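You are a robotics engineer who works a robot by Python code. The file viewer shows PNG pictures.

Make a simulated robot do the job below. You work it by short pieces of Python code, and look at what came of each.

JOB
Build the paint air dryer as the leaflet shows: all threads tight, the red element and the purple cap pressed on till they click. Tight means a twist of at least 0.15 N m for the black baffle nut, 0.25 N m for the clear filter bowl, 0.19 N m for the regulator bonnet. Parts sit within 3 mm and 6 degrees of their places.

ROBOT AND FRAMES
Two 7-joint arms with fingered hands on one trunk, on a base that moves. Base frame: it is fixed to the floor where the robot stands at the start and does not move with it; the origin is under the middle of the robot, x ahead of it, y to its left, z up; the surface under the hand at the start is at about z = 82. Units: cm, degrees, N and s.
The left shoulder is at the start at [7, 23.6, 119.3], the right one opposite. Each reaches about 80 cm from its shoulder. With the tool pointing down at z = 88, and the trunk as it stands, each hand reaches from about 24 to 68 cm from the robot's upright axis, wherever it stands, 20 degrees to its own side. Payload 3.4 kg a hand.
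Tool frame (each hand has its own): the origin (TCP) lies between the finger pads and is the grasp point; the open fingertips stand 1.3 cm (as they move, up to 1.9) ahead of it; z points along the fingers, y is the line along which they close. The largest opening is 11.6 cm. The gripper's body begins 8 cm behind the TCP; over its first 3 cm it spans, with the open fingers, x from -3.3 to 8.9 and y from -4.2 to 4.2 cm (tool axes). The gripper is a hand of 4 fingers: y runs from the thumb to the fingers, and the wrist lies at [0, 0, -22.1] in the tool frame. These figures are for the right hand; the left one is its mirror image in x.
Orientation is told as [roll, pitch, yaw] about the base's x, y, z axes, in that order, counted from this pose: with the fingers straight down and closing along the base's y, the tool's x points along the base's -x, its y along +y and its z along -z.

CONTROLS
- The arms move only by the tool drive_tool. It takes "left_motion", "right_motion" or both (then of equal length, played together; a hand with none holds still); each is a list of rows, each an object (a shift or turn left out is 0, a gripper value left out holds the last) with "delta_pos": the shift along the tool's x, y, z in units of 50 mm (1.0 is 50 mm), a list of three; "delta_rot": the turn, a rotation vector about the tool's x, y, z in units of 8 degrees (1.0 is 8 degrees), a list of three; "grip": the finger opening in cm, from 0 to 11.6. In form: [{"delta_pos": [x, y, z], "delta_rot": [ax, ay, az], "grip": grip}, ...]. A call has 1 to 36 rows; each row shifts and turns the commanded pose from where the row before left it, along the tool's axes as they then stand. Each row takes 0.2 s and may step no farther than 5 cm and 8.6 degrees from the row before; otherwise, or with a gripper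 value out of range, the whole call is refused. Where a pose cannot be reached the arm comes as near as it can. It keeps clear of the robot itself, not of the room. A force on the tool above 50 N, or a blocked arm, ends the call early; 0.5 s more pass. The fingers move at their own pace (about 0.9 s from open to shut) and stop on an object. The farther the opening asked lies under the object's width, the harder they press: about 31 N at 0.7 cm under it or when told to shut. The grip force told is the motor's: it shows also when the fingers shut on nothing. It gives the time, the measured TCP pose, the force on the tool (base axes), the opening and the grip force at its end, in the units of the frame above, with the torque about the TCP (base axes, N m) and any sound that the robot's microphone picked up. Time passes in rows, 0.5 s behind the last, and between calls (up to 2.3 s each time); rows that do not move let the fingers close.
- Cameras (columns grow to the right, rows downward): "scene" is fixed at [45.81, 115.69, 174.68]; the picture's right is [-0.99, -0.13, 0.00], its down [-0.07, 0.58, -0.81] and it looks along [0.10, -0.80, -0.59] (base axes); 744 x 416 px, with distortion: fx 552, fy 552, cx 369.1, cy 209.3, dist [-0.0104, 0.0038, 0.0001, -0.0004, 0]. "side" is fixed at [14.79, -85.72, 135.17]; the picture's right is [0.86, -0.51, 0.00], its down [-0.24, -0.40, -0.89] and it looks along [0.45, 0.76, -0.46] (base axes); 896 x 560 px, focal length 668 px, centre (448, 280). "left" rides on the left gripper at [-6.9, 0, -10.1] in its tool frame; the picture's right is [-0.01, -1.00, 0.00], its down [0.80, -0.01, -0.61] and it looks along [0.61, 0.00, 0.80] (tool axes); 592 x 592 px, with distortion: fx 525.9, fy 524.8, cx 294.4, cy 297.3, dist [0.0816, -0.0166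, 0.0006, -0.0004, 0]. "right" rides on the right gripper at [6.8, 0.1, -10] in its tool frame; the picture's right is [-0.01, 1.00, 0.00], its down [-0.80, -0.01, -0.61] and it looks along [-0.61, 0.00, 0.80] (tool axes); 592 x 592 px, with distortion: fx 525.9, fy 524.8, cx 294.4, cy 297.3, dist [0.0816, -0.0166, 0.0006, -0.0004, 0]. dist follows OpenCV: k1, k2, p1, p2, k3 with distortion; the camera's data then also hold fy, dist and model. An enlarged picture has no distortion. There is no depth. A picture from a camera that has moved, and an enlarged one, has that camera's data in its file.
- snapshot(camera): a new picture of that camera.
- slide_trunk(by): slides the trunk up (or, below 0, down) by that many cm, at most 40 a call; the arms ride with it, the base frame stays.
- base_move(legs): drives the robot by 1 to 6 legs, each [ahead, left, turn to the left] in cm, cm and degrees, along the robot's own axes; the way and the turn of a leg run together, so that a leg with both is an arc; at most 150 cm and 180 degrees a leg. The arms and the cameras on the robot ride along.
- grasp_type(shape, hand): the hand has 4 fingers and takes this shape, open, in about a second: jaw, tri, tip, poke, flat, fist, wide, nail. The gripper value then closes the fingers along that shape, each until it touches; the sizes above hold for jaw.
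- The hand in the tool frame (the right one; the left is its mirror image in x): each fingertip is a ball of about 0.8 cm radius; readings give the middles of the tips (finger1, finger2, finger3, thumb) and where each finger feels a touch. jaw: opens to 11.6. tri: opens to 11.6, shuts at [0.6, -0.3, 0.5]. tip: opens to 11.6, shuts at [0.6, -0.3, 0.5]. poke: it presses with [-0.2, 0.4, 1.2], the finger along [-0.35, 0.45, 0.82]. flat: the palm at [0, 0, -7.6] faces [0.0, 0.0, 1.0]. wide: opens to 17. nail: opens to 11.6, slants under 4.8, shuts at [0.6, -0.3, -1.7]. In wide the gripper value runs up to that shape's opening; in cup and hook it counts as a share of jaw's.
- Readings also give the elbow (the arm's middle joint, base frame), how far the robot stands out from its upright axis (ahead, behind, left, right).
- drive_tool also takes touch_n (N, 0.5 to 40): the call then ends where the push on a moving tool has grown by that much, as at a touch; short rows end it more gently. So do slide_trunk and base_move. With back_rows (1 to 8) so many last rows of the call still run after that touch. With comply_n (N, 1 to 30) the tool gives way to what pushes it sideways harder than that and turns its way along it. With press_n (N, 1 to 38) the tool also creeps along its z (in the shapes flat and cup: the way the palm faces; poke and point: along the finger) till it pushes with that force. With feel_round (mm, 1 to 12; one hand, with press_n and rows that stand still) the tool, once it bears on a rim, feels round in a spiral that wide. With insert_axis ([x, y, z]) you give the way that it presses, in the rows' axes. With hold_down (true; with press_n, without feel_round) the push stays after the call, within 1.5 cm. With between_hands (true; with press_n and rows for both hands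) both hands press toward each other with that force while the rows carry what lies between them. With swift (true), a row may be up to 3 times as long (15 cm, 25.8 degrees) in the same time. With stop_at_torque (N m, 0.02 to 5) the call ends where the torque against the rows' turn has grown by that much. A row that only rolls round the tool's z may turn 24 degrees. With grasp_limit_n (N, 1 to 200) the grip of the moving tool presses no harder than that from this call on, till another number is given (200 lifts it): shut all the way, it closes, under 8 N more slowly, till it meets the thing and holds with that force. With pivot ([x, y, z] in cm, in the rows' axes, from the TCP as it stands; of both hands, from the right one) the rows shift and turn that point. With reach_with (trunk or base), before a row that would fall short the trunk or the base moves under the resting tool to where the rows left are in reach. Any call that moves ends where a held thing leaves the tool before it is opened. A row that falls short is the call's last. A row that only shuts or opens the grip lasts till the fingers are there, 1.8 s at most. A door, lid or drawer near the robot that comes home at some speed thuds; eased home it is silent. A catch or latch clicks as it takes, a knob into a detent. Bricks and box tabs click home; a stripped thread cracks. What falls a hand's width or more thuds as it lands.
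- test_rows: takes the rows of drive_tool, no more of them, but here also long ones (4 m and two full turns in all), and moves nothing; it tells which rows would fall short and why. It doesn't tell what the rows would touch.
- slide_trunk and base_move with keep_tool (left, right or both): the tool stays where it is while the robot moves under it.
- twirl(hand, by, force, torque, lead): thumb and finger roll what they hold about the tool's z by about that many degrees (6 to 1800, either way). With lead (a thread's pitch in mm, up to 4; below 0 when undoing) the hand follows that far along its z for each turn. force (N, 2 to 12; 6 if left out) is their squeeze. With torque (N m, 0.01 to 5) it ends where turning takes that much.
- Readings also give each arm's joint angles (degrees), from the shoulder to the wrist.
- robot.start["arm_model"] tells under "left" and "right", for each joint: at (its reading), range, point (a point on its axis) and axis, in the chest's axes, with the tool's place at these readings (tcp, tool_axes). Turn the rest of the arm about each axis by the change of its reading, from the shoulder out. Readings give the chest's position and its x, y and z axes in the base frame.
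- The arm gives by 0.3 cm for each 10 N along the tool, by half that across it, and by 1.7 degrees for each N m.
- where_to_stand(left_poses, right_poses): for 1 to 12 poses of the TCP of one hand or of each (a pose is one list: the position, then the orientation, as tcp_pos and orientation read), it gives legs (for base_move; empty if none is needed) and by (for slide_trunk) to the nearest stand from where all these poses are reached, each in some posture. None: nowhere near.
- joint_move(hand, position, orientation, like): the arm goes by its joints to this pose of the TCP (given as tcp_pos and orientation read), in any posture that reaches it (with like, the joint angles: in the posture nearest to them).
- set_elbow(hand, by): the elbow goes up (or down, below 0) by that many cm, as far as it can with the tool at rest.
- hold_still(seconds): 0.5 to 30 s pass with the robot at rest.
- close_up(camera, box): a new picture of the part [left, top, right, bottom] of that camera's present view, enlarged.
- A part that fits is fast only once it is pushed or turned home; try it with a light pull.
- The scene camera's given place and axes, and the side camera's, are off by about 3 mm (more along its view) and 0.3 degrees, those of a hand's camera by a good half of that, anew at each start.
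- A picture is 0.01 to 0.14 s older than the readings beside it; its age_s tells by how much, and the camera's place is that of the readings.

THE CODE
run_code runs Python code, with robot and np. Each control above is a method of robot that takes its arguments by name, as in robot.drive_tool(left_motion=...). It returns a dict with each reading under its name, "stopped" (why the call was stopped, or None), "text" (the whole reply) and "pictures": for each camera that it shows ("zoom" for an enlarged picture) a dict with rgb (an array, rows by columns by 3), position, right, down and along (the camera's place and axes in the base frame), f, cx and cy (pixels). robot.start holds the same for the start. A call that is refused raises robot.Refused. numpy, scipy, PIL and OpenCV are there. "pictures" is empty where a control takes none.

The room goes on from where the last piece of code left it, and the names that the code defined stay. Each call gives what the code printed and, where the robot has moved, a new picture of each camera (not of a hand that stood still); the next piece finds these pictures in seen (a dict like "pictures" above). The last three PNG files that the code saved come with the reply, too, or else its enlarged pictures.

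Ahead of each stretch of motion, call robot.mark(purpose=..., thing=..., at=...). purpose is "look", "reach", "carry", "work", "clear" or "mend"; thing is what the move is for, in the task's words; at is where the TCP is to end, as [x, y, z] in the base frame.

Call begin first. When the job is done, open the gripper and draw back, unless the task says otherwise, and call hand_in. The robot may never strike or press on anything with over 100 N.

Request:
begin()

```text
The code runs in /workdir/runs/start0.
clock: 0.0
left_tcp_pos: [43.58, 29.29, 120.92]
left_orientation: [-0.2, 0.1, 0.1]
left_force: [-0.4, 0.2, 0.0]
left_wrist_torque: [0.01, 0.02, 0.0]
left_opening: 11.57
left_gripper_force: 0.1
left_shape: jaw
left_fingertips: [[-1.87, 6.55, 0.57], [1.99, 6.58, 0.45], [1.86, -6.62, 0.45], [-1.89, -6.62, 0.5]]
left_joint angles: [125.5, 57.1, -92.6, 93.7, 112.3, -115.3, 131.4]
left_elbow: [21.26, 44.84, 129.05]
right_tcp_pos: [41.01, -3.25, 112.18]
right_orientation: [0.0, 0.1, 0.1]
right_force: [-0.3, 0.0, -0.5]
right_wrist_torque: [-0.01, 0.0, 0.01]
right_opening: 11.59
right_gripper_force: 0.1
right_shape: jaw
right_fingertips: [[1.91, 6.61, 0.57], [-1.93, 6.5, 0.48], [-1.9, -6.53, 0.57], [1.95, -6.58, 0.47]]
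right_joint angles: [91.5, 18.8, -64.7, 98.5, 95.5, -115.2, -8.8]
right_elbow: [33.87, -30.03, 121.26]
trunk travel left (down, up): [-70.0, 24.0]
robot x, y, heading: [-0.29, 0.32, -0.1]
stands out: [53.1, 26.3, 51.7, 36.6]
chest position: [0.37, 0.1, 119.3]
chest axes: [[1.0, 0.0, -0.0028], [0.0, 1.0, -0.0009], [0.0028, 0.0009, 1.0]]
at 0 s; pictures: scene, right, left, side
```

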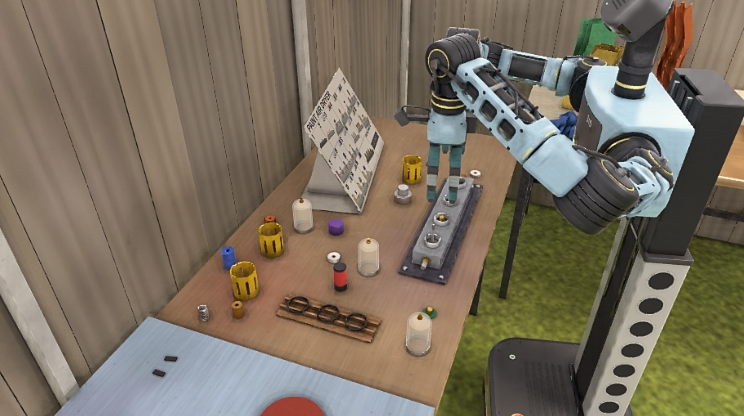

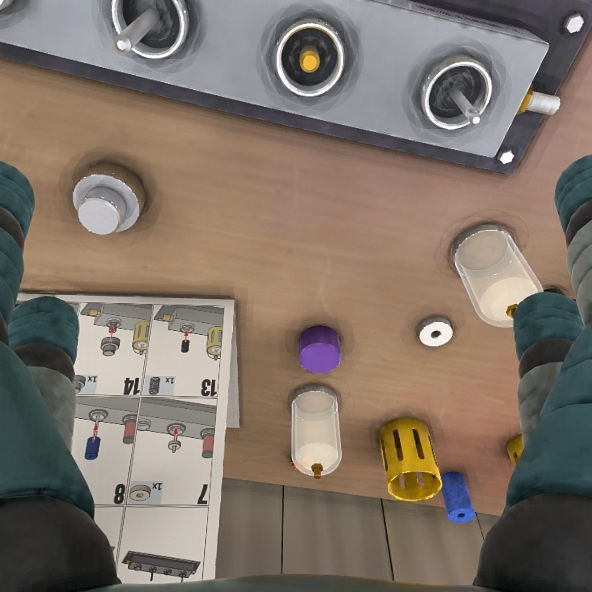

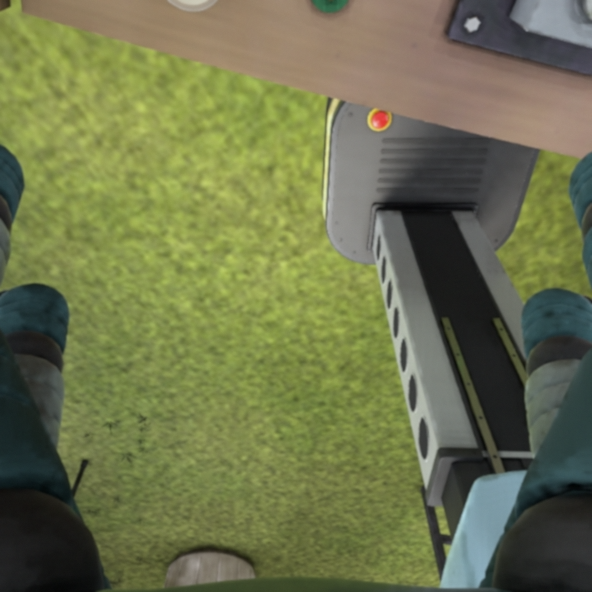

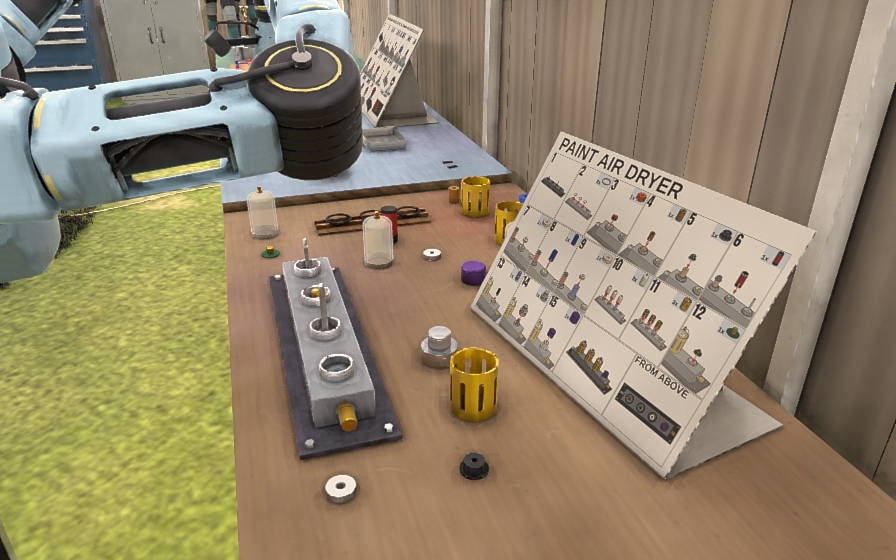

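```python
from PIL import Image
import cv2
print(robot.start.keys())
print(robot.start["arm_model"])
def save(p,name):
    Image.fromarray(p['rgb']).save(name)
for i,b in enumerate([[520,130,680,280],[650,160,820,330],[465,215,625,375]]):
    r=robot.close_up(camera="side",box=b)
    print(r['pictures']['zoom']['rgb'].shape)
    save(r['pictures']['zoom'],f'z{i}.png')
```

```text
dict_keys(['stopped', 'text', 'clock', 'left_tcp_pos', 'left_orientation', 'left_force', 'left_wrist_torque', 'left_opening', 'left_gripper_force', 'left_shape', 'left_fingertips', 'left_joint angles', 'left_elbow', 'right_tcp_pos', 'right_orientation', 'right_force', 'right_wrist_torque', 'right_opening', 'right_gripper_force', 'right_shape', 'right_fingertips', 'right_joint angles', 'right_elbow', 'trunk travel left (down, up)', 'robot x, y, heading', 'stands out', 'chest position', 'chest axes', 'pictures', 'arm_model'])
{'left': {'at': [125.48, 57.08, -92.62, 93.74, 112.32, -115.27, 131.35], 'range': [[-66.0, 170.0], [-23.0, 147.0], [-147.0, 147.0], [2.0, 144.0], [-164.0, 164.0], [-115.0, 115.0], [-172.0, 172.0]], 'point': [[6.67, 16.81, 0.04], [6.67, 23.5, 0.05], [10.29, 30.38, 2.65], [20.78, 44.89, 10.02], [28.76, 41.39, 15.19], [42.74, 29.07, 24.05], [42.77, 29.08, 18.55]], 'axis': [[0.0, -1.0, -0.0009], [-0.5827, -0.0008, 0.8127], [-0.4416, -0.8392, -0.3174], [0.5509, 0.0256, -0.8342], [-0.6778, 0.5969, -0.4293], [-0.6597, -0.7515, -0.0034], [-0.0043, -0.0008, 1.0]], 'slides': [False, False, False, False, False, False, False], 'tcp': [42.84, 29.09, 1.9], 'tool_axes': [[-1.0, -0.0013, -0.0043], [-0.0013, 1.0, 0.0008], [0.0043, 0.0008, -1.0]]}, 'right': {'at': [91.53, 18.77, -64.72, 98.47, 95.49, -115.23, -8.82], 'range': [[-66.0, 170.0], [-23.0, 147.0], [-147.0, 147.0], [2.0, 144.0], [-164.0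, 164.0], [-115.0, 115.0], [-172.0, 172.0]], 'point': [[6.67, -17.03, 0.01], [6.67, -23.72, 0.01], [14.43, -26.36, 0.23], [33.35, -30.07, 2.01], [37.47, -21.94, 6.42], [40.28, -3.49, 15.24], [40.31, -3.49, 9.74]], 'axis': [[0.0, -1.0, -0.0009], [0.0294, 0.0009, -0.9996], [0.9464, -0.3218, 0.0275], [-0.1639, -0.4051, 0.8995], [0.136, 0.8938, 0.4273], [0.9883, -0.1527, 0.0049], [0.0051, 0.0005, -1.0]], 'slides': [False, False, False, False, False, False, False], 'tcp': [40.39, -3.48, -6.9], 'tool_axes': [[-1.0, -0.0007, -0.0051], [-0.0007, 1.0, 0.0005], [0.0051, 0.0005, -1.0]]}}
(560, 896, 3)
(560, 896, 3)
(560, 896, 3)
at 0 s; pictures: z0.png, z1.png, z2.png
```

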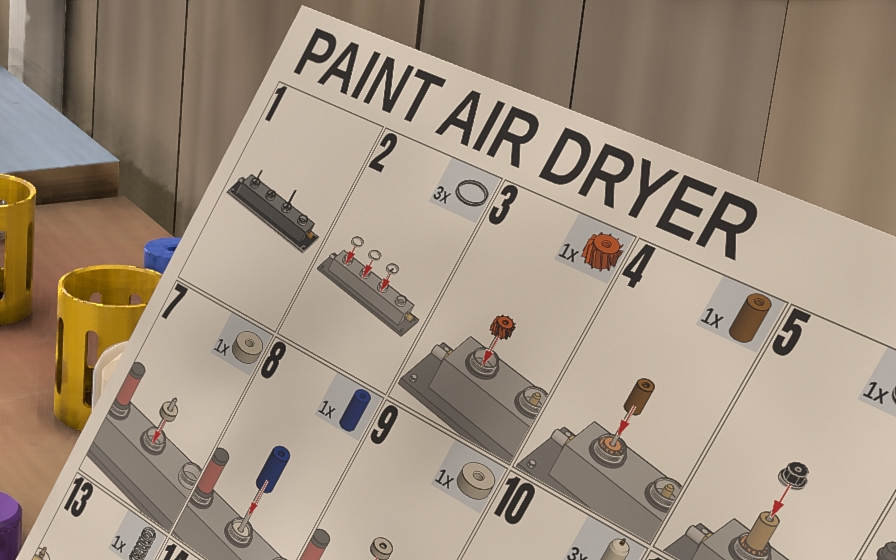

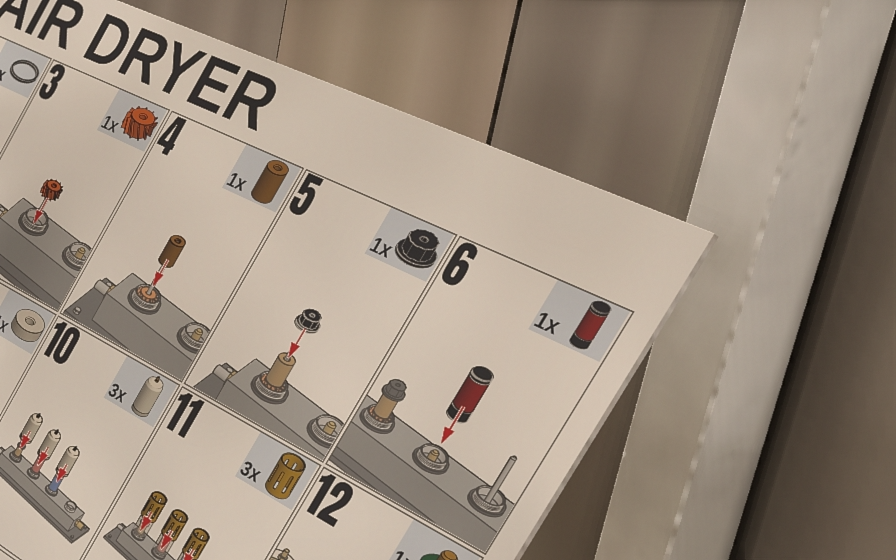

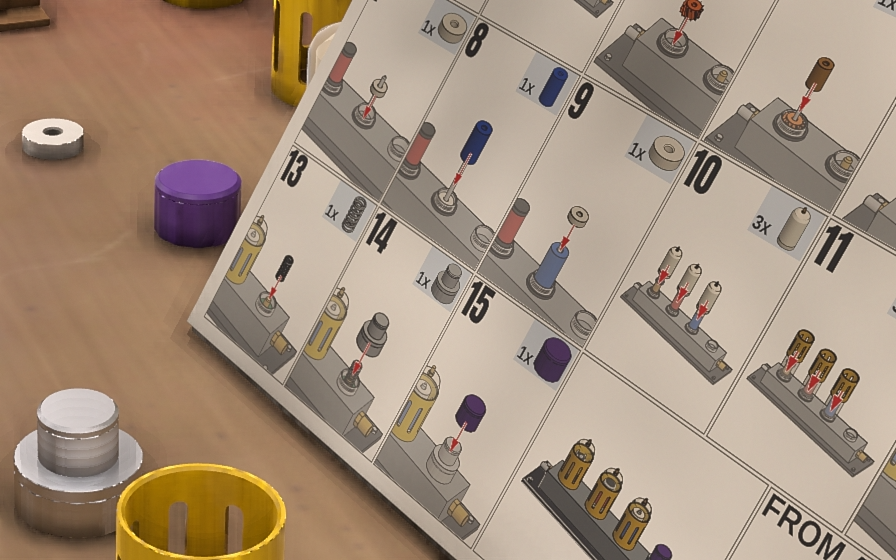

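```python
def cam_of(p): 
    return dict(pos=np.array(p['position']),right=np.array(p['right']),down=np.array(p['down']),along=np.array(p['along']),f=p['f'],cx=p['cx'],cy=p['cy'])
S0=robot.start['pictures']
for k,v in S0.items():
    print(k,{a:b for a,b in v.items() if a!='rgb'})
r=robot.close_up(camera="side",box=[520,130,680,280]);print({a:b for a,b in r['pictures']['zoom'].items() if a!='rgb'})
# mosaic the leaflet
side=S0['side']
def side_to_zoom(z,pts):
    pts=np.array(pts,float)
    d=np.stack([(pts[:,0]-side['cx'])/side['f'],(pts[:,1]-side['cy'])/side['f'],np.ones(len(pts))],1)
    R=np.array([side['right'],side['down'],side['along']])
    w=d@R
    Rz=np.array([z['right'],z['down'],z['along']])
    c=w@Rz.T
    return np.stack([c[:,0]/c[:,2]*z['f']+z['cx'],c[:,1]/c[:,2]*z['f']+z['cy']],1)
corn=np.array([[561,132],[816,231],[667,478],[471,309]],np.float32)
W,H=2400,1700
Hm=cv2.getPerspectiveTransform(np.array([[0,0],[W,0],[W,H],[0,H]],np.float32),corn)
gx,gy=np.meshgrid(np.arange(W),np.arange(H))
P=cv2.perspectiveTransform(np.stack([gx.ravel(),gy.ravel()],1).astype(np.float32)[None],Hm)[0]
out=np.zeros((H,W,3),np.uint8)
for x0 in range(460,820,140):
  for y0 in range(125,480,85):
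    b=[x0-4,y0-4,x0+145,y0+89]
    m=(P[:,0]>=x0)&(P[:,0]<x0+140)&(P[:,1]>=y0)&(P[:,1]<y0+85)
    if m.sum()==0: continue
    z=robot.close_up(camera="side",box=b)['pictures']['zoom']
    q=side_to_zoom(z,P).astype(np.float32)
    im=cv2.remap(z['rgb'],q[:,0].reshape(H,W),q[:,1].reshape(H,W),cv2.INTER_CUBIC)
    out[m.reshape(H,W)]=im[m.reshape(H,W)]
Image.fromarray(out).save('leaf.png')
Image.fromarray(out[150:1200,:1200]).save('l1.png')
Image.fromarray(out[150:1200,1200:]).save('l2.png')
Image.fromarray(out[1100:,:]).save('l3.png')
```

```text
scene {'position': array([ 45.81, 115.69, 174.68]), 'right': array([-0.992 , -0.1265,  0.    ]), 'down': array([-0.0742,  0.582 , -0.8098]), 'along': array([ 0.1024, -0.8033, -0.5867]), 'f': 552.0, 'cx': 369.1, 'cy': 209.3, 'fy': 552.0, 'dist': array([-0.0104,  0.0038,  0.0001, -0.0004,  0.    ]), 'model': 'radial', 'age_s': 0.036}
right {'position': array([ 34.23,  -3.18, 122.35]), 'right': array([ 0.0082,  1.    , -0.0012]), 'down': array([ 0.7957, -0.0058,  0.6057]), 'along': array([ 0.6056, -0.006 , -0.7957]), 'f': 525.9, 'cx': 294.4, 'cy': 297.3, 'fy': 524.8, 'dist': array([ 0.0816, -0.0166,  0.0006, -0.0004,  0.    ]), 'model': 'radial', 'age_s': 0.047}
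left {'position': array([ 50.38,  29.41, 131.02]), 'right': array([ 0.0107, -0.9999,  0.0017]), 'down': array([-0.7938, -0.0074,  0.6082]), 'along': array([-0.6081, -0.0079, -0.7938]), 'f': 525.9, 'cx': 294.4, 'cy': 297.3, 'fy': 524.8, 'dist': array([ 0.0816, -0.0166,  0.0006, -0.0004,  0.    ]), 'model': 'radial', 'age_s': 0.029}
side {'position': array([ 14.79, -85.72, 135.17]), 'right': array([ 0.8609, -0.5088,  0.    ]), 'down': array([-0.2363, -0.3999, -0.8856]), 'along': array([ 0.4506,  0.7624, -0.4645]), 'f': 668.5, 'cx': 448.0, 'cy': 280.0, 'age_s': 0.021}
{'position': array([ 14.79, -85.72, 135.17]), 'right': array([ 0.8609, -0.5088,  0.    ]), 'down': array([-0.2363, -0.3999, -0.8856]), 'along': array([ 0.4506,  0.7624, -0.4645]), 'f': 2495.7, 'cx': -119.5, 'cy': 560.0, 'age_s': 0.021}
at 0 s; pictures: l1.png, l2.png
```

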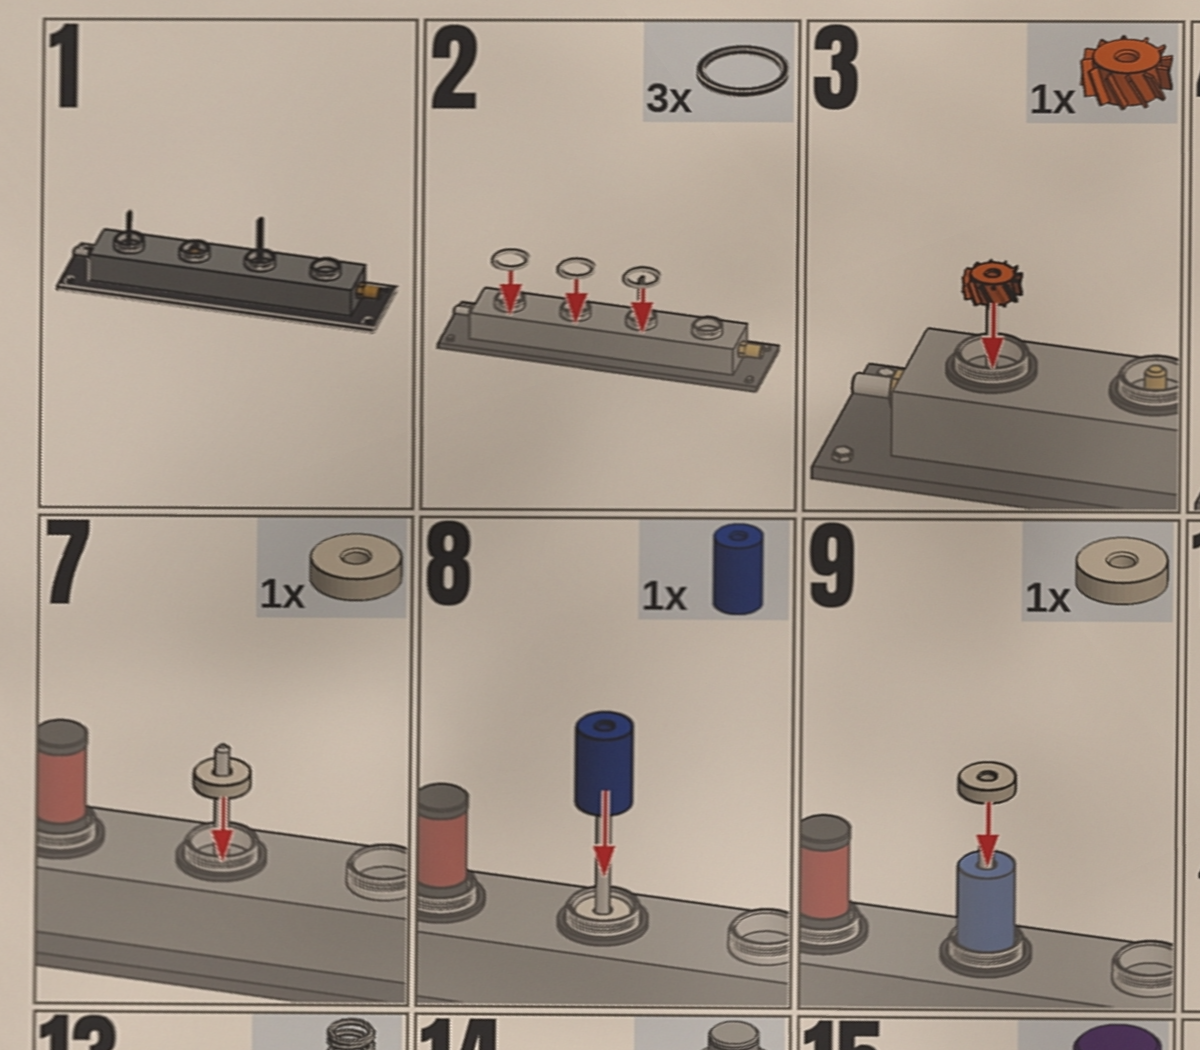

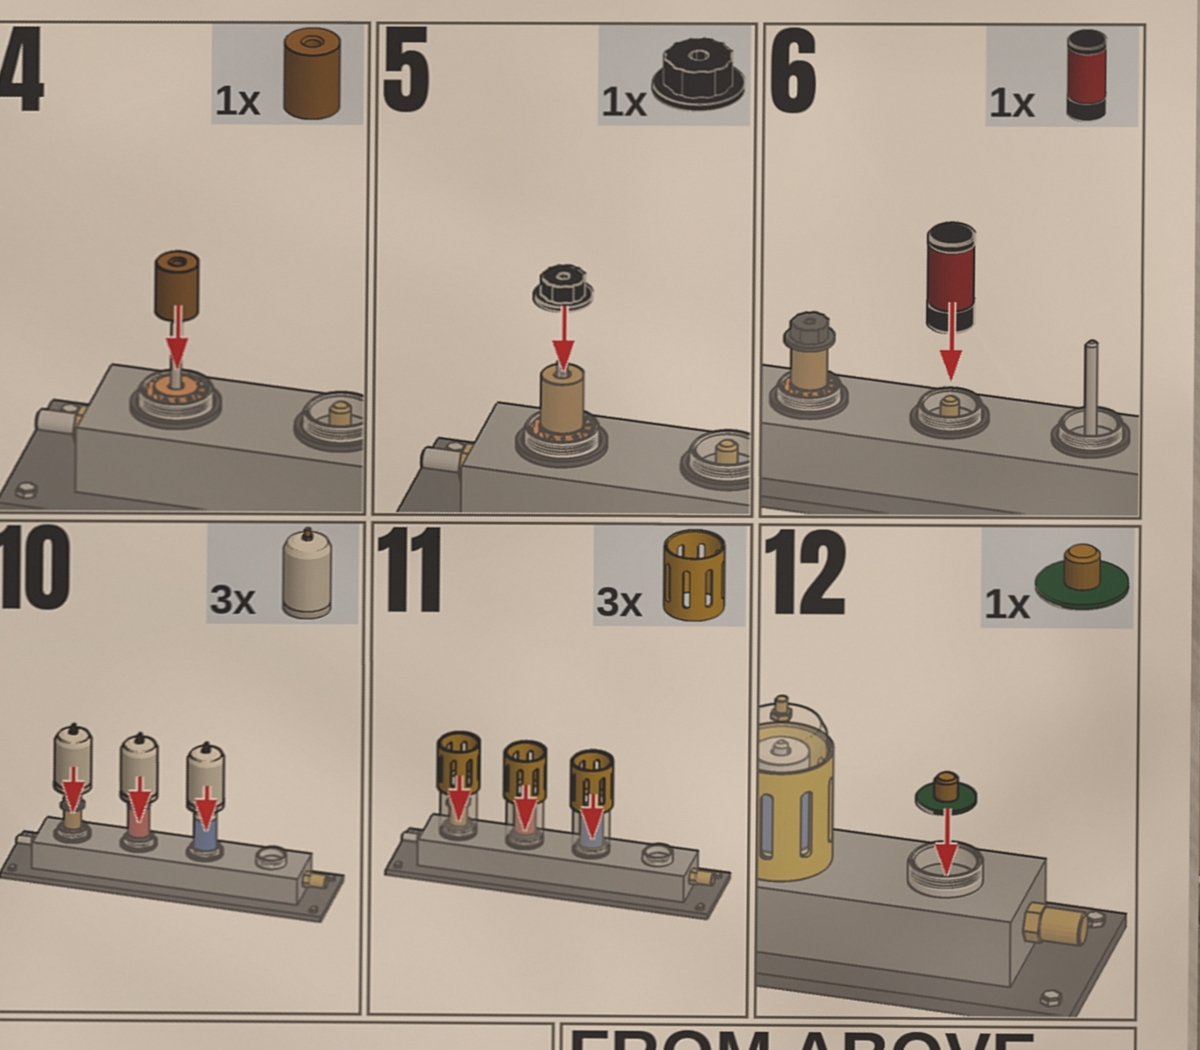

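View /workdir/runs/start0/l3.png

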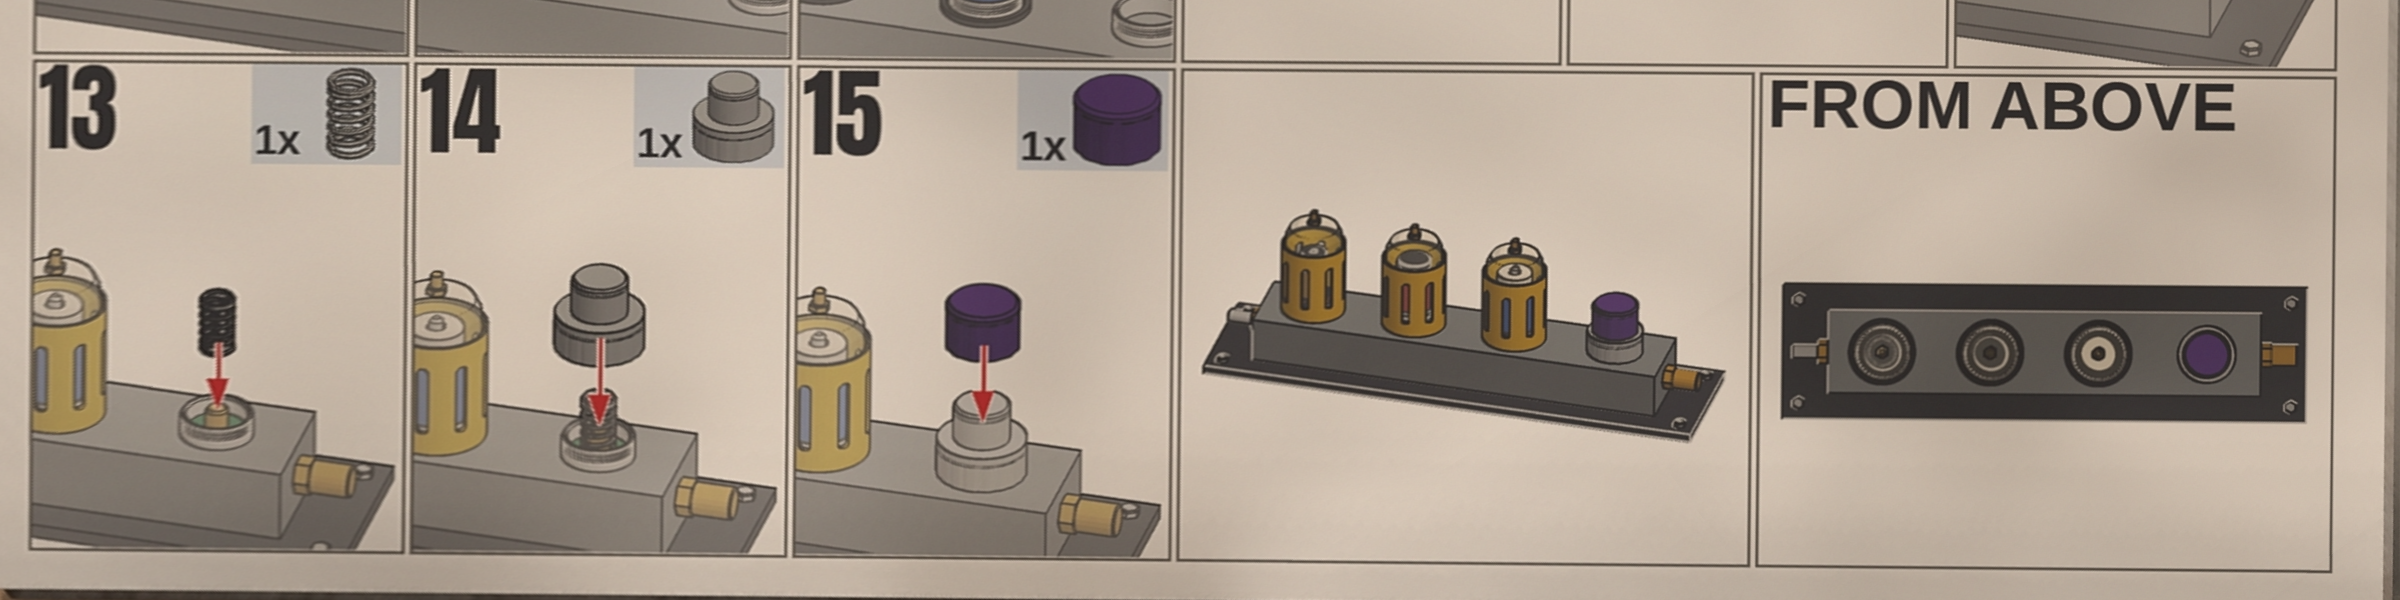

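```python
def zoom(cam,box,name=None):
    z=robot.close_up(camera=cam,box=box)['pictures']['zoom']
    if name: save(z,name)
    return z
Z={}
Z['sc1']=zoom('scene',[180,190,400,345],'z0.png')
Z['sc2']=zoom('scene',[330,145,520,290],'z1.png')
Z['sc3']=zoom('scene',[270,270,460,370],'z2.png')
```

```text
at 0 s; pictures: z0.png, z1.png, z2.png
```

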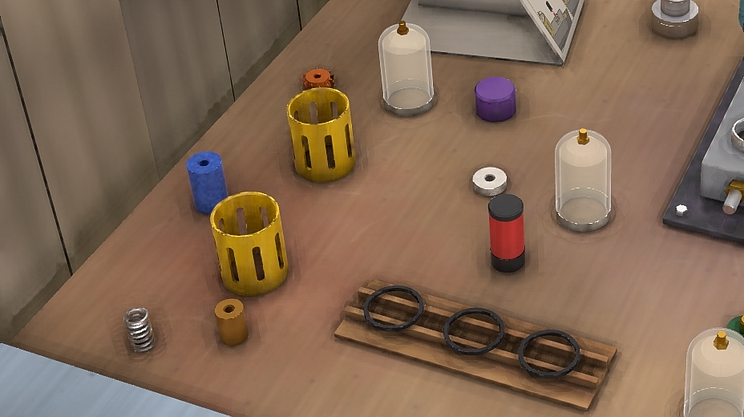

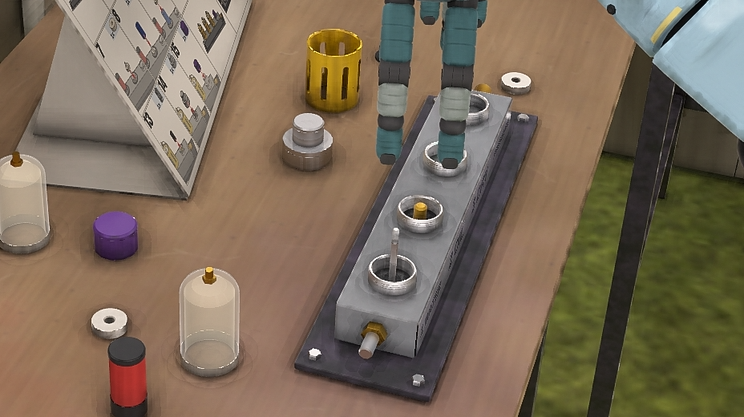

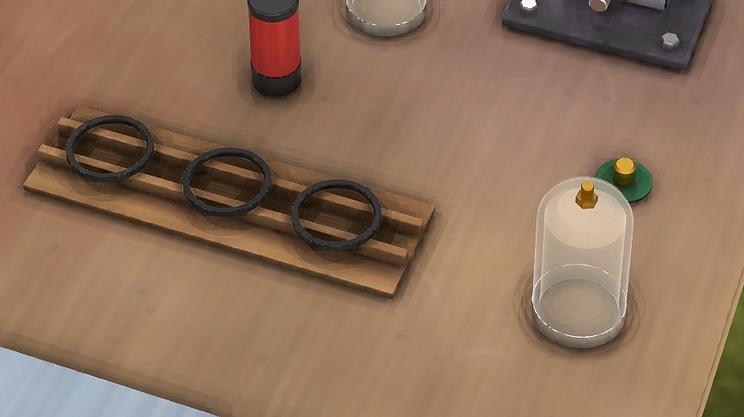

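```python
Z['sd1']=zoom('side',[230,160,540,300],'z0.png')
Z['sd2']=zoom('side',[240,220,460,400],'z1.png')
Z['sd3']=zoom('side',[280,310,540,520],'z2.png')
```

```text
at 0 s; pictures: z0.png, z1.png, z2.png
```

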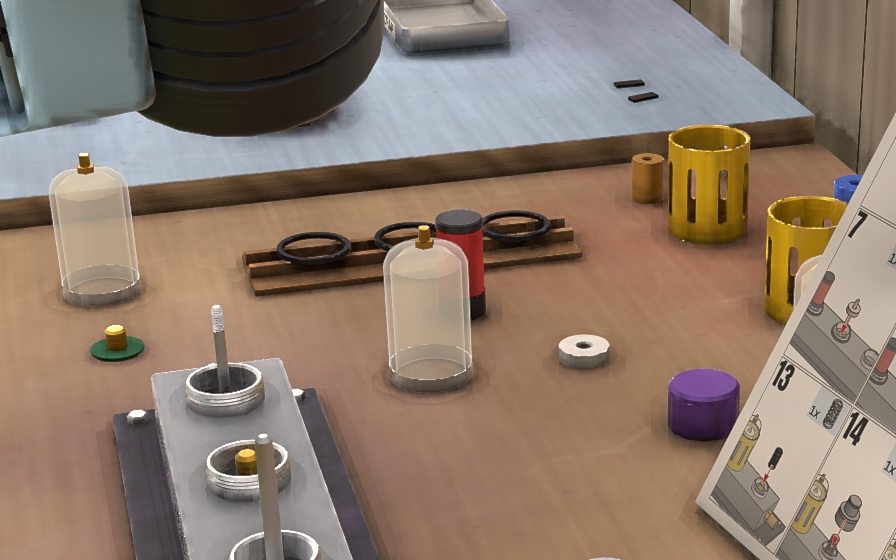

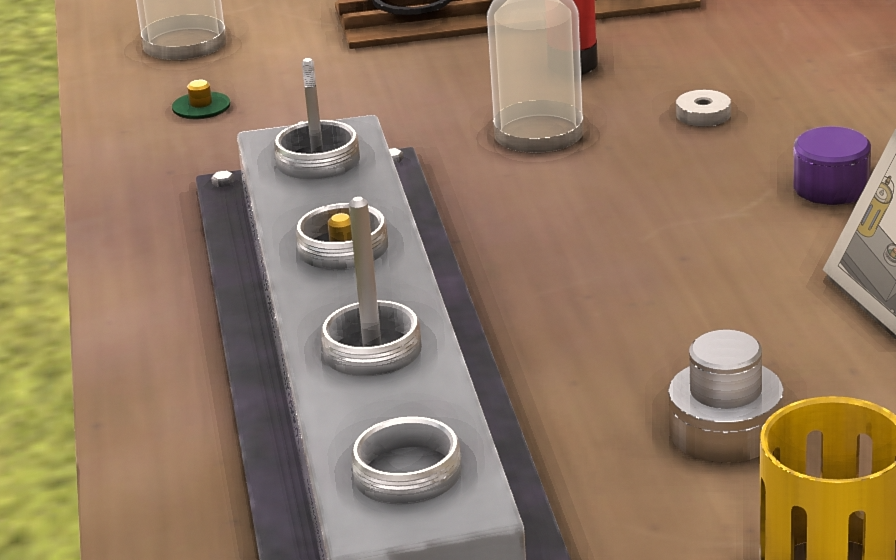

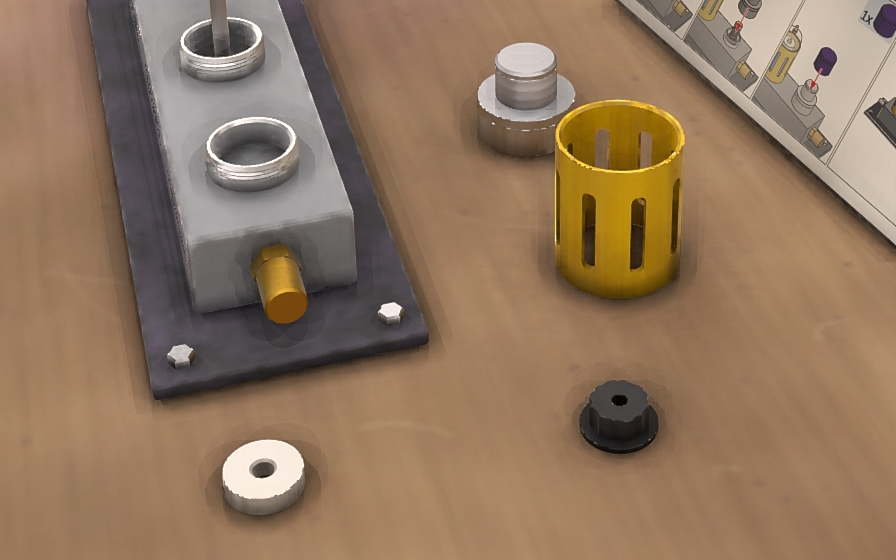

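```python
from scipy.spatial.transform import Rotation as Rot
from scipy.optimize import least_squares
np.set_printoptions(precision=2,suppress=True,linewidth=160)
def camR(p): 
    R=np.array([p['right'],p['down'],p['along']],float)
    u,s,vt=np.linalg.svd(R); return u@vt
def ray(p,uv):
    uv=np.array(uv,float)
    if 'dist' in p and p['dist'] is not None:
        K=np.array([[p['f'],0,p['cx']],[0,p.get('fy',p['f']),p['cy']],[0,0,1]])
        n=cv2.undistortPoints(uv.reshape(1,1,2),K,np.array(p['dist']))[0,0]
    else: n=np.array([(uv[0]-p['cx'])/p['f'],(uv[1]-p['cy'])/p.get('fy',p['f'])])
    d=np.array([n[0],n[1],1])@camR(p)
    return np.array(p['position'],float),d/np.linalg.norm(d)
def proj(p,X):
    X=np.atleast_2d(np.array(X,float))
    c=(X-np.array(p['position']))@camR(p).T
    x=c[:,0]/c[:,2];y=c[:,1]/c[:,2]
    if 'dist' in p and p['dist'] is not None:
        k1,k2,p1,p2,k3=p['dist'];r2=x*x+y*y;f=1+k1*r2+k2*r2*r2+k3*r2**3
        x,y=x*f+2*p1*x*y+p2*(r2+2*x*x),y*f+p1*(r2+2*y*y)+2*p2*x*y
    return np.stack([x*p['f']+p['cx'],y*p.get('fy',p['f'])+p['cy']],1)
def onz(p,uv,z):
    o,d=ray(p,uv);return o+d*(z-o[2])/d[2]
def tri(*obs):
    A=np.zeros((3,3));b=np.zeros(3);rs=[]
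    for p,uv in obs:
        o,d=ray(p,uv);M=np.eye(3)-np.outer(d,d);A+=M;b+=M@o;rs.append((o,M))
    X=np.linalg.solve(A,b)
    return X,np.array([np.linalg.norm(M@(X-o)) for o,M in rs])
R0=S0['right']
print('rod1 top',tri((Z['sc2'],(395,230)),(Z['sd2'],(307,60)),(R0,(476,120))))
print('spigot top',tri((Z['sc2'],(420,206)),(Z['sd2'],(340,218)),(R0,(310,62))))
print('rod3 top',tri((Z['sd2'],(358,200)),(R0,(122,45))))
print('port4 top',tri((Z['sd2'],(405,445)),(Z['sc2'],(467,104))))
print('port1 top',tri((Z['sd2'],(316,141)),(Z['sc2'],(392,270)),(R0,(457,94))))
print('port2 top',tri((Z['sd2'],(341,226)),(Z['sc2'],(420,210)),(R0,(310,59))))
print('washer A',tri((Z['sd2'],(703,101)),(Z['sc2'],(109,320)),(R0,(436,333))))
print('washer B',tri((Z['sd3'],(263,467)),(Z['sc2'],(516,80))))
print('purple',tri((Z['sd2'],(832,143)),(Z['sc2'],(115,223)),(R0,(320,356))))
print('bonnet',tri((Z['sd2'],(725,348)),(Z['sc2'],(308,122)),(R0,(98,214))))
print('bowlA tip',tri((Z['sd1'],(424,228)),(Z['sc1'],(583,131))))
print('bowlB tip',tri((Z['sd1'],(84,155)),(Z['sc3'],(587,185))))
print('bowlC tip',tri((R0,(317,474)),(Z['sc1'],(403,24))))
print('red top',tri((Z['sd1'],(459,217)),(Z['sc1'],(506,204))))
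print('brown top',tri((Z['sd1'],(648,158)),(Z['sc1'],(229,308))))
print('blue top',tri((Z['sd1'],(852,180)),(Z['sc1'],(204,162)),(R0,(461,516))))
print('guardA top',tri((Z['sd1'],(709,137)),(Z['sc1'],(244,215))))
print('guardB top',tri((Z['sd1'],(809,211)),(Z['sc1'],(319,106)),(R0,(414,486))))
print('guardC top',tri((Z['sd3'],(620,135)),(Z['sc2'],(334,43))))
print('diaph top',tri((Z['sd1'],(115,329)),(Z['sc3'],(625,164))))
for a,b in [((314,247),(336,213)),((410,236),(227,181)),((516,226),(110,147))]:
    print('ring',tri((Z['sd1'],a),(Z['sc3'],b)))
print('nut',onz(Z['sd3'],(619,400),84))
print('orange',onz(Z['sc1'],(318,76),84))
print('spring',onz(Z['sc1'],(141,344),82))
```

```text
rod1 top (array([44.08,  7.15, 92.42]), array([0.37, 0.26, 0.53]))
spigot top (array([41.88, -2.08, 88.38]), array([0.42, 0.2 , 0.53]))
rod3 top (array([ 39.86, -11.46,  94.45]), array([0.3, 0.3]))
port4 top (array([ 37.4 , -20.14,  87.94]), array([0.18, 0.18]))
port1 top (array([44.03,  7.1 , 87.95]), array([0.21, 0.34, 0.48]))
port2 top (array([41.86, -2.07, 87.94]), array([0.18, 0.43, 0.5 ]))
washer A (array([68.5 , 10.74, 82.8 ]), array([0.17, 0.39, 0.41]))
washer B (array([ 31.65, -34.13,  82.53]), array([0.28, 0.28]))
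purple (array([69.93, -0.83, 84.67]), array([0.13, 0.34, 0.26]))
bonnet (array([ 53.28, -18.06,  86.19]), array([0.13, 0.48, 0.38]))
bowlA tip (array([59.07, 13.81, 91.65]), array([0.16, 0.16]))
bowlB tip (array([45.42, 36.8 , 91.75]), array([0.04, 0.04]))
bowlC tip (array([78.95, -1.24, 91.44]), array([0.4, 0.4]))
red top (array([64.84, 21.05, 88.75]), array([0.14, 0.14]))
brown top (array([86.27, 32.78, 85.2 ]), array([0.13, 0.13]))
blue top (array([93.64, 16.58, 87.12]), array([0.31, 0.41, 0.52]))
guardA top (array([86.87, 25.4 , 88.92]), array([0.19, 0.19]))
guardB top (array([84.68,  9.48, 89.02]), array([0.19, 0.45, 0.46]))
guardC top (array([ 51.49, -29.34,  88.67]), array([0.35, 0.35]))
diaph top (array([43.36, 27.01, 83.49]), array([0.02, 0.02]))
ring (array([59.33, 32.96, 83.63]), array([0.04, 0.04]))
ring (array([65.88, 31.33, 83.65]), array([0.07, 0.07]))
ring (array([73.22, 29.4 , 83.53]), array([0.14, 0.14]))
nut [ 45.41 -39.51  84.  ]
orange [88.06 -0.87 84.  ]
spring [93.57 34.86 82.  ]
at 0 s; pictures: none, as the robot has not moved
```

```python
sc=S0['scene'];L0=S0['left']
for uv in [(437,405),(470,305),(518,158),(155,316),(310,150),(420,120)]: print('scene edge',onz(sc,uv,82))
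for uv in [(223,212),(232,400),(240,555),(510,190),(896,512)]: print('side edge',onz(side,uv,82))
for uv in [(25,12),(330,97),(585,157)]: print('left edge',onz(L0,uv,82))
for uv in [(330,100),(325,230),(376,262),(375,207),(475,210),(500,245),(537,150)]: print('base',onz(L0,uv,30), onz(L0,uv,20))
print(onz(sc,(474,312),0),onz(sc,(503,297),0))
Image.fromarray(cv2.resize(sc['rgb'][:, 380:],None,fx=2.5,fy=2.5,interpolation=cv2.INTER_CUBIC)).save('z0.png')
zoom('left',[0,0,592,300],'z1.png')
for nm,P in dict(orange=[88,-0.9,84],blue=[93.6,16.6,86],spring=[93.6,35,85],brown=[86.3,32.8,85],ring3=[73.2,29.4,84]).items():
    for h in ['left','right']:
        r=robot.where_to_stand(**{h+'_poses':[P+[0,0,0]]}); print(nm,h,r['text'])
```

```text
scene edge [40.91 50.78 82.  ]
scene edge [34.09 23.23 82.  ]
scene edge [ 17.07 -45.91  82.  ]
scene edge [104.81  35.72  82.  ]
scene edge [ 85.98 -42.39  82.  ]
scene edge [ 50.47 -69.24  82.  ]
side edge [41.04 52.64 82.  ]
side edge [ 25.88 -12.8   82.  ]
side edge [ 20.28 -37.21  82.  ]
side edge [101.37  32.71  82.  ]
side edge [ 79.93 -66.25  82.  ]
left edge [41.7  50.96 82.  ]
left edge [35.64 25.96 82.  ]
left edge [30.01  1.36 82.  ]
base [19.47 22.27 30.  ] [16.41 21.56 20.  ]
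base [-8.25 21.87 30.  ] [-14.05  21.13  20.  ]
base [-16.59   9.77  30.  ] [-23.22   7.83  20.  ]
base [-2.55 11.49 30.  ] [-7.79  9.71 20.  ]
base [-3.2  -9.76 30.  ] [ -8.5  -13.64  20.  ]
base [-11.88 -17.18  30.  ] [-18.04 -21.79  20.  ]
base [  9.89 -18.75  30.  ] [  5.88 -23.51  20.  ]
[ 22.1  -54.61   0.  ] [  9.12 -65.33   0.  ]
orange left legs: [[22.5, 0.0, 0.0], [0.0, 0.0, -60.0]]
by: 0.0
orange right legs: [[30.0, 15.0, 0.0], [0.0, 0.0, 15.0]]
by: 0.0
blue left legs: [[30.0, 7.5, 0.0], [0.0, 0.0, -30.0]]
by: 0.0
blue right legs: [[22.5, 22.5, 0.0], [0.0, 0.0, 60.0]]
by: -10.0
spring left legs: [[30.0, 15.0, 0.0], [0.0, 0.0, -30.0]]
by: -10.0
spring right legs: [[22.5, 22.5, 0.0], [0.0, 0.0, 60.0]]
by: -10.0
brown left legs: [[30.0, 7.5, 0.0], [0.0, 0.0, -15.0]]
by: 0.0
brown right legs: [[22.5, 22.5, 0.0], [0.0, 0.0, 60.0]]
by: 0.0
ring3 left legs: [[22.5, 0.0, 0.0]]
by: 0.0
ring3 right legs: [[22.5, 22.5, 0.0], [0.0, 0.0, 30.0]]
by: 0.0
at 0 s; pictures: scene, side, z0.png, z1.png
```

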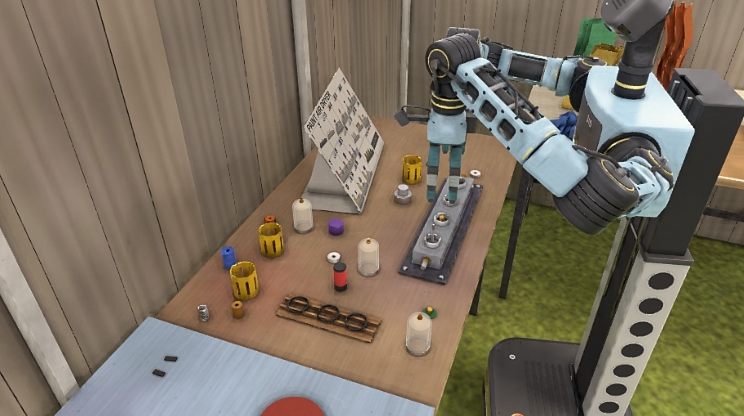

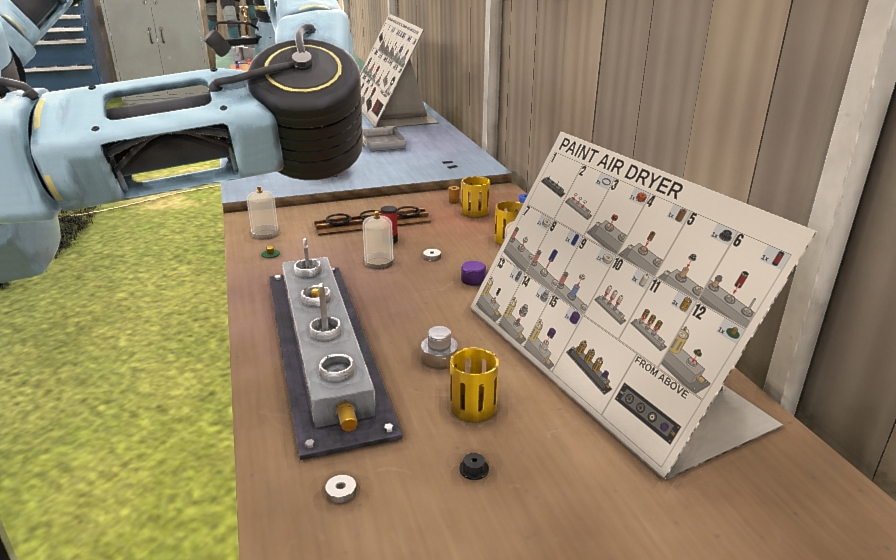

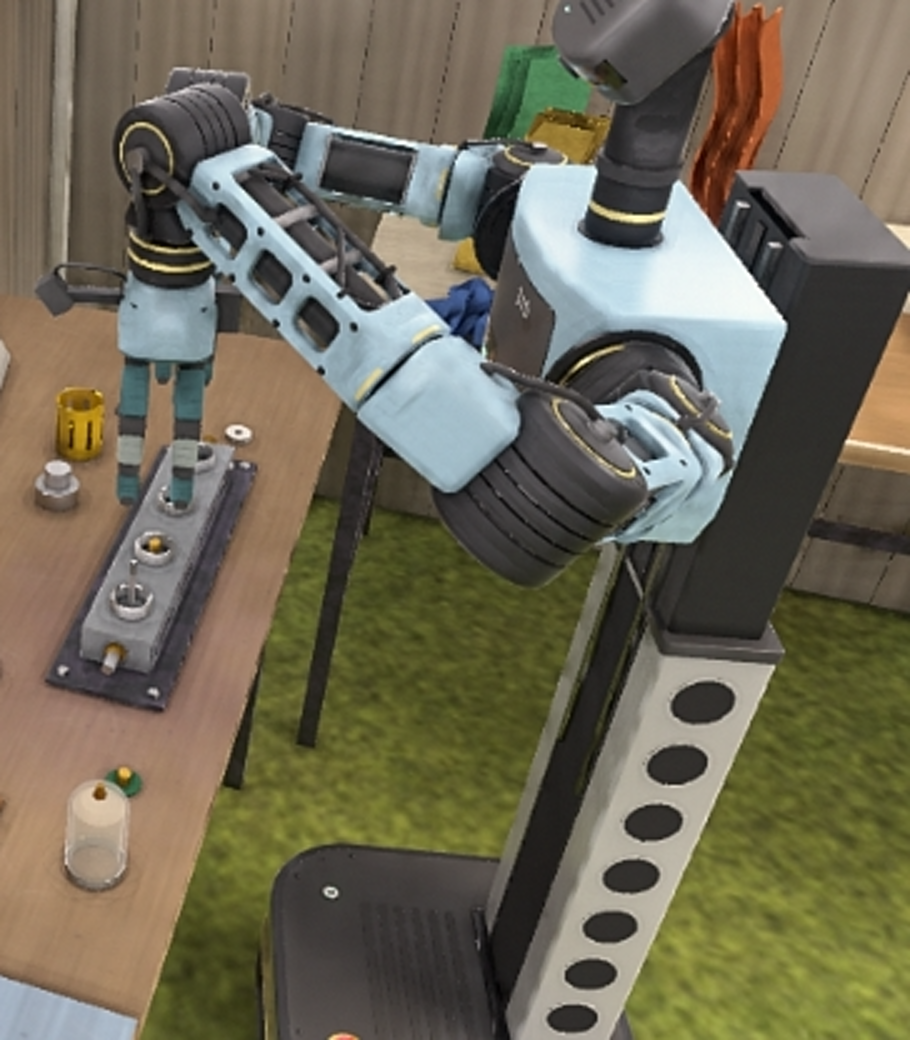

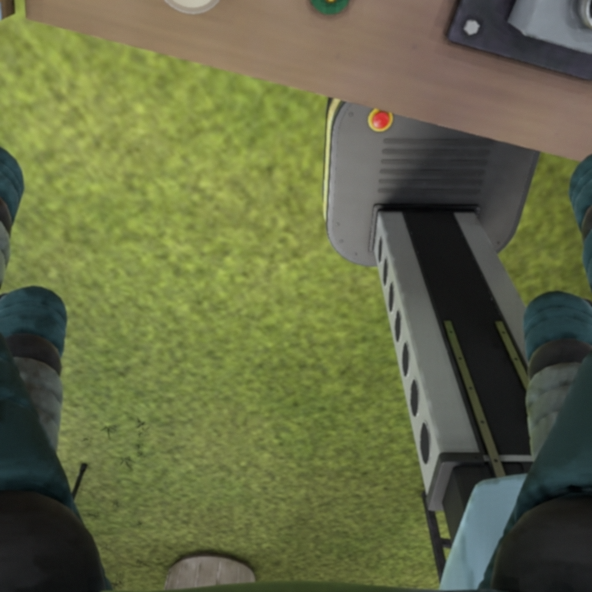

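```python
TH=np.radians(-13.4)
Uv=np.array([np.cos(TH),np.sin(TH),0]);Vv=np.array([-np.sin(TH),np.cos(TH),0])
def uv(X): X=np.array(X,float);return np.array([X[:2]@Uv[:2],X[:2]@Vv[:2]]+list(X[2:]))
def xy(u,v,z=0): return u*Uv+v*Vv+np.array([0,0,z])
for nm,a,b in [('bl',(471,309),(360,213)),('br',(667,478),(384,143)),('tl',(561,132),(305,125)),('tr',(816,231),(339,68))]:
    X,e=tri((side,a),(sc,b));print(nm,X,uv(X),e)
print('back',uv(onz(sc,(303,207),82)),uv(onz(side,(783,425),82)))
for p in [(490,360),(500,341),(575,343)]: print(onz(sc,p,25))
AM=robot.start['arm_model']
def fk(h,q):
    m=AM[h];R=np.eye(3);t=np.zeros(3);pts=[]
    for i in range(7):
        a=np.array(m['axis'][i]);a/=np.linalg.norm(a);p=np.array(m['point'][i])
        pts.append(R@p+t)
        Ri=Rot.from_rotvec(a*np.radians(q[i]-m['at'][i])).as_matrix()
        t=t+R@(p-Ri@p);R=R@Ri
    return R@np.array(m['tcp'])+t,R@np.array(m['tool_axes']).T,np.array(pts)
R00=np.diag([-1.,1,-1])
def Rof(o): return Rot.from_euler('xyz',o,degrees=True).as_matrix()@R00
def oof(R): return Rot.from_matrix(R@R00.T).as_euler('xyz',degrees=True)
for h in ['left','right']:
    p,R,pts=fk(h,AM[h]['at']);print(p,oof(R),np.linalg.norm(pts[3]-pts[1]),np.linalg.norm(pts[5]-pts[3]))
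PARTS=dict(ring1=[59.33,32.96,83.6],ring2=[65.88,31.33,83.6],ring3=[73.22,29.4,83.6],orange=[88.06,-.87,83.5],brown=[86.27,32.78,85],nut=[45.41,-39.51,84],red=[64.84,21.05,88],wA=[68.5,10.74,83],blue=[93.64,16.58,86.5],wB=[31.65,-34.13,83],bowlA=[59.07,13.81,88],bowlB=[45.42,36.8,88],bowlC=[78.95,-1.24,88],gA=[86.87,25.4,87],gB=[84.68,9.48,87],gC=[51.49,-29.34,87],dia=[43.36,27.01,83.5],spring=[93.57,34.86,85],bonnet=[53.28,-18.06,84],purple=[69.93,-.83,84],P1=[44.03,7.1,90],P2=[41.86,-2.07,90],P3=[39.7,-11.2,90],P4=[37.4,-20.14,90])
for k,v in PARTS.items(): print(k,uv(v))
ps=lambda ks,yaw=-13.4:[list(PARTS[k])+[0,0,yaw] for k in ks]
print(robot.where_to_stand(left_poses=ps(['ring1','ring2','ring3','P1','P2','P3']))['text'])
print(robot.where_to_stand(left_poses=ps(['ring1','ring2','ring3','P1','P2','P3','orange','brown','blue']))['text'])
print(robot.where_to_stand(left_poses=ps(['P1','P2','P3','orange','brown','blue']),right_poses=ps(['nut','P1']))['text'])
```

```text
bl [64.33 -8.98 82.11] [64.66  6.17 82.11] [0.03 0.03]
br [ 62.36 -50.94  82.09] [ 72.47 -35.1   82.09] [0.63 0.63]
tl [ 78.74 -10.09 108.49] [ 78.93   8.43 108.49] [0.2 0.2]
tr [ 77.12 -51.57 108.13] [ 86.97 -32.29 108.13] [0.58 0.58]
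back [81.1   9.12 82.  ] [ 91.8  -31.23  82.  ]
[20.72 -8.78 25.  ]
[ 16.86 -17.52  25.  ]
[ -8.94 -19.86  25.  ]
[42.84 29.09  1.9 ] [ 0.05 -0.25  0.07] 27.495910605033615 30.48532269798042
[40.39 -3.48 -6.9 ] [ 0.03 -0.29  0.04] 27.498089024512232 30.488591308881425
ring1 [50.08 45.81 83.6 ]
ring2 [56.83 45.74 83.6 ]
ring3 [64.41 45.57 83.6 ]
orange [85.86 19.56 83.5 ]
brown [76.32 51.88 85.  ]
nut [ 53.33 -27.91  84.  ]
red [58.2 35.5 88. ]
wA [64.15 26.32 83.  ]
blue [87.25 37.83 86.5 ]
wB [ 38.7  -25.87  83.  ]
bowlA [54.26 27.12 88.  ]
bowlB [35.66 46.32 88.  ]
bowlC [77.09 17.09 88.  ]
gA [78.62 44.84 87.  ]
gB [80.18 28.85 87.  ]
gC [ 56.89 -16.61  87.  ]
dia [35.92 36.32 83.5 ]
spring [82.94 55.6  85.  ]
bonnet [56.01 -5.22 84.  ]
purple [68.22 15.4  84.  ]
P1 [41.19 17.11 90.  ]
P2 [41.2   7.69 90.  ]
P3 [41.21 -1.69 90.  ]
P4 [ 41.05 -10.92  90.  ]
legs: [[15.0, 7.5, 0.0], [0.0, 0.0, -15.0]]
by: 0.0
legs: None
by: None
legs: None
by: None
at 0 s; pictures: scene, side
```

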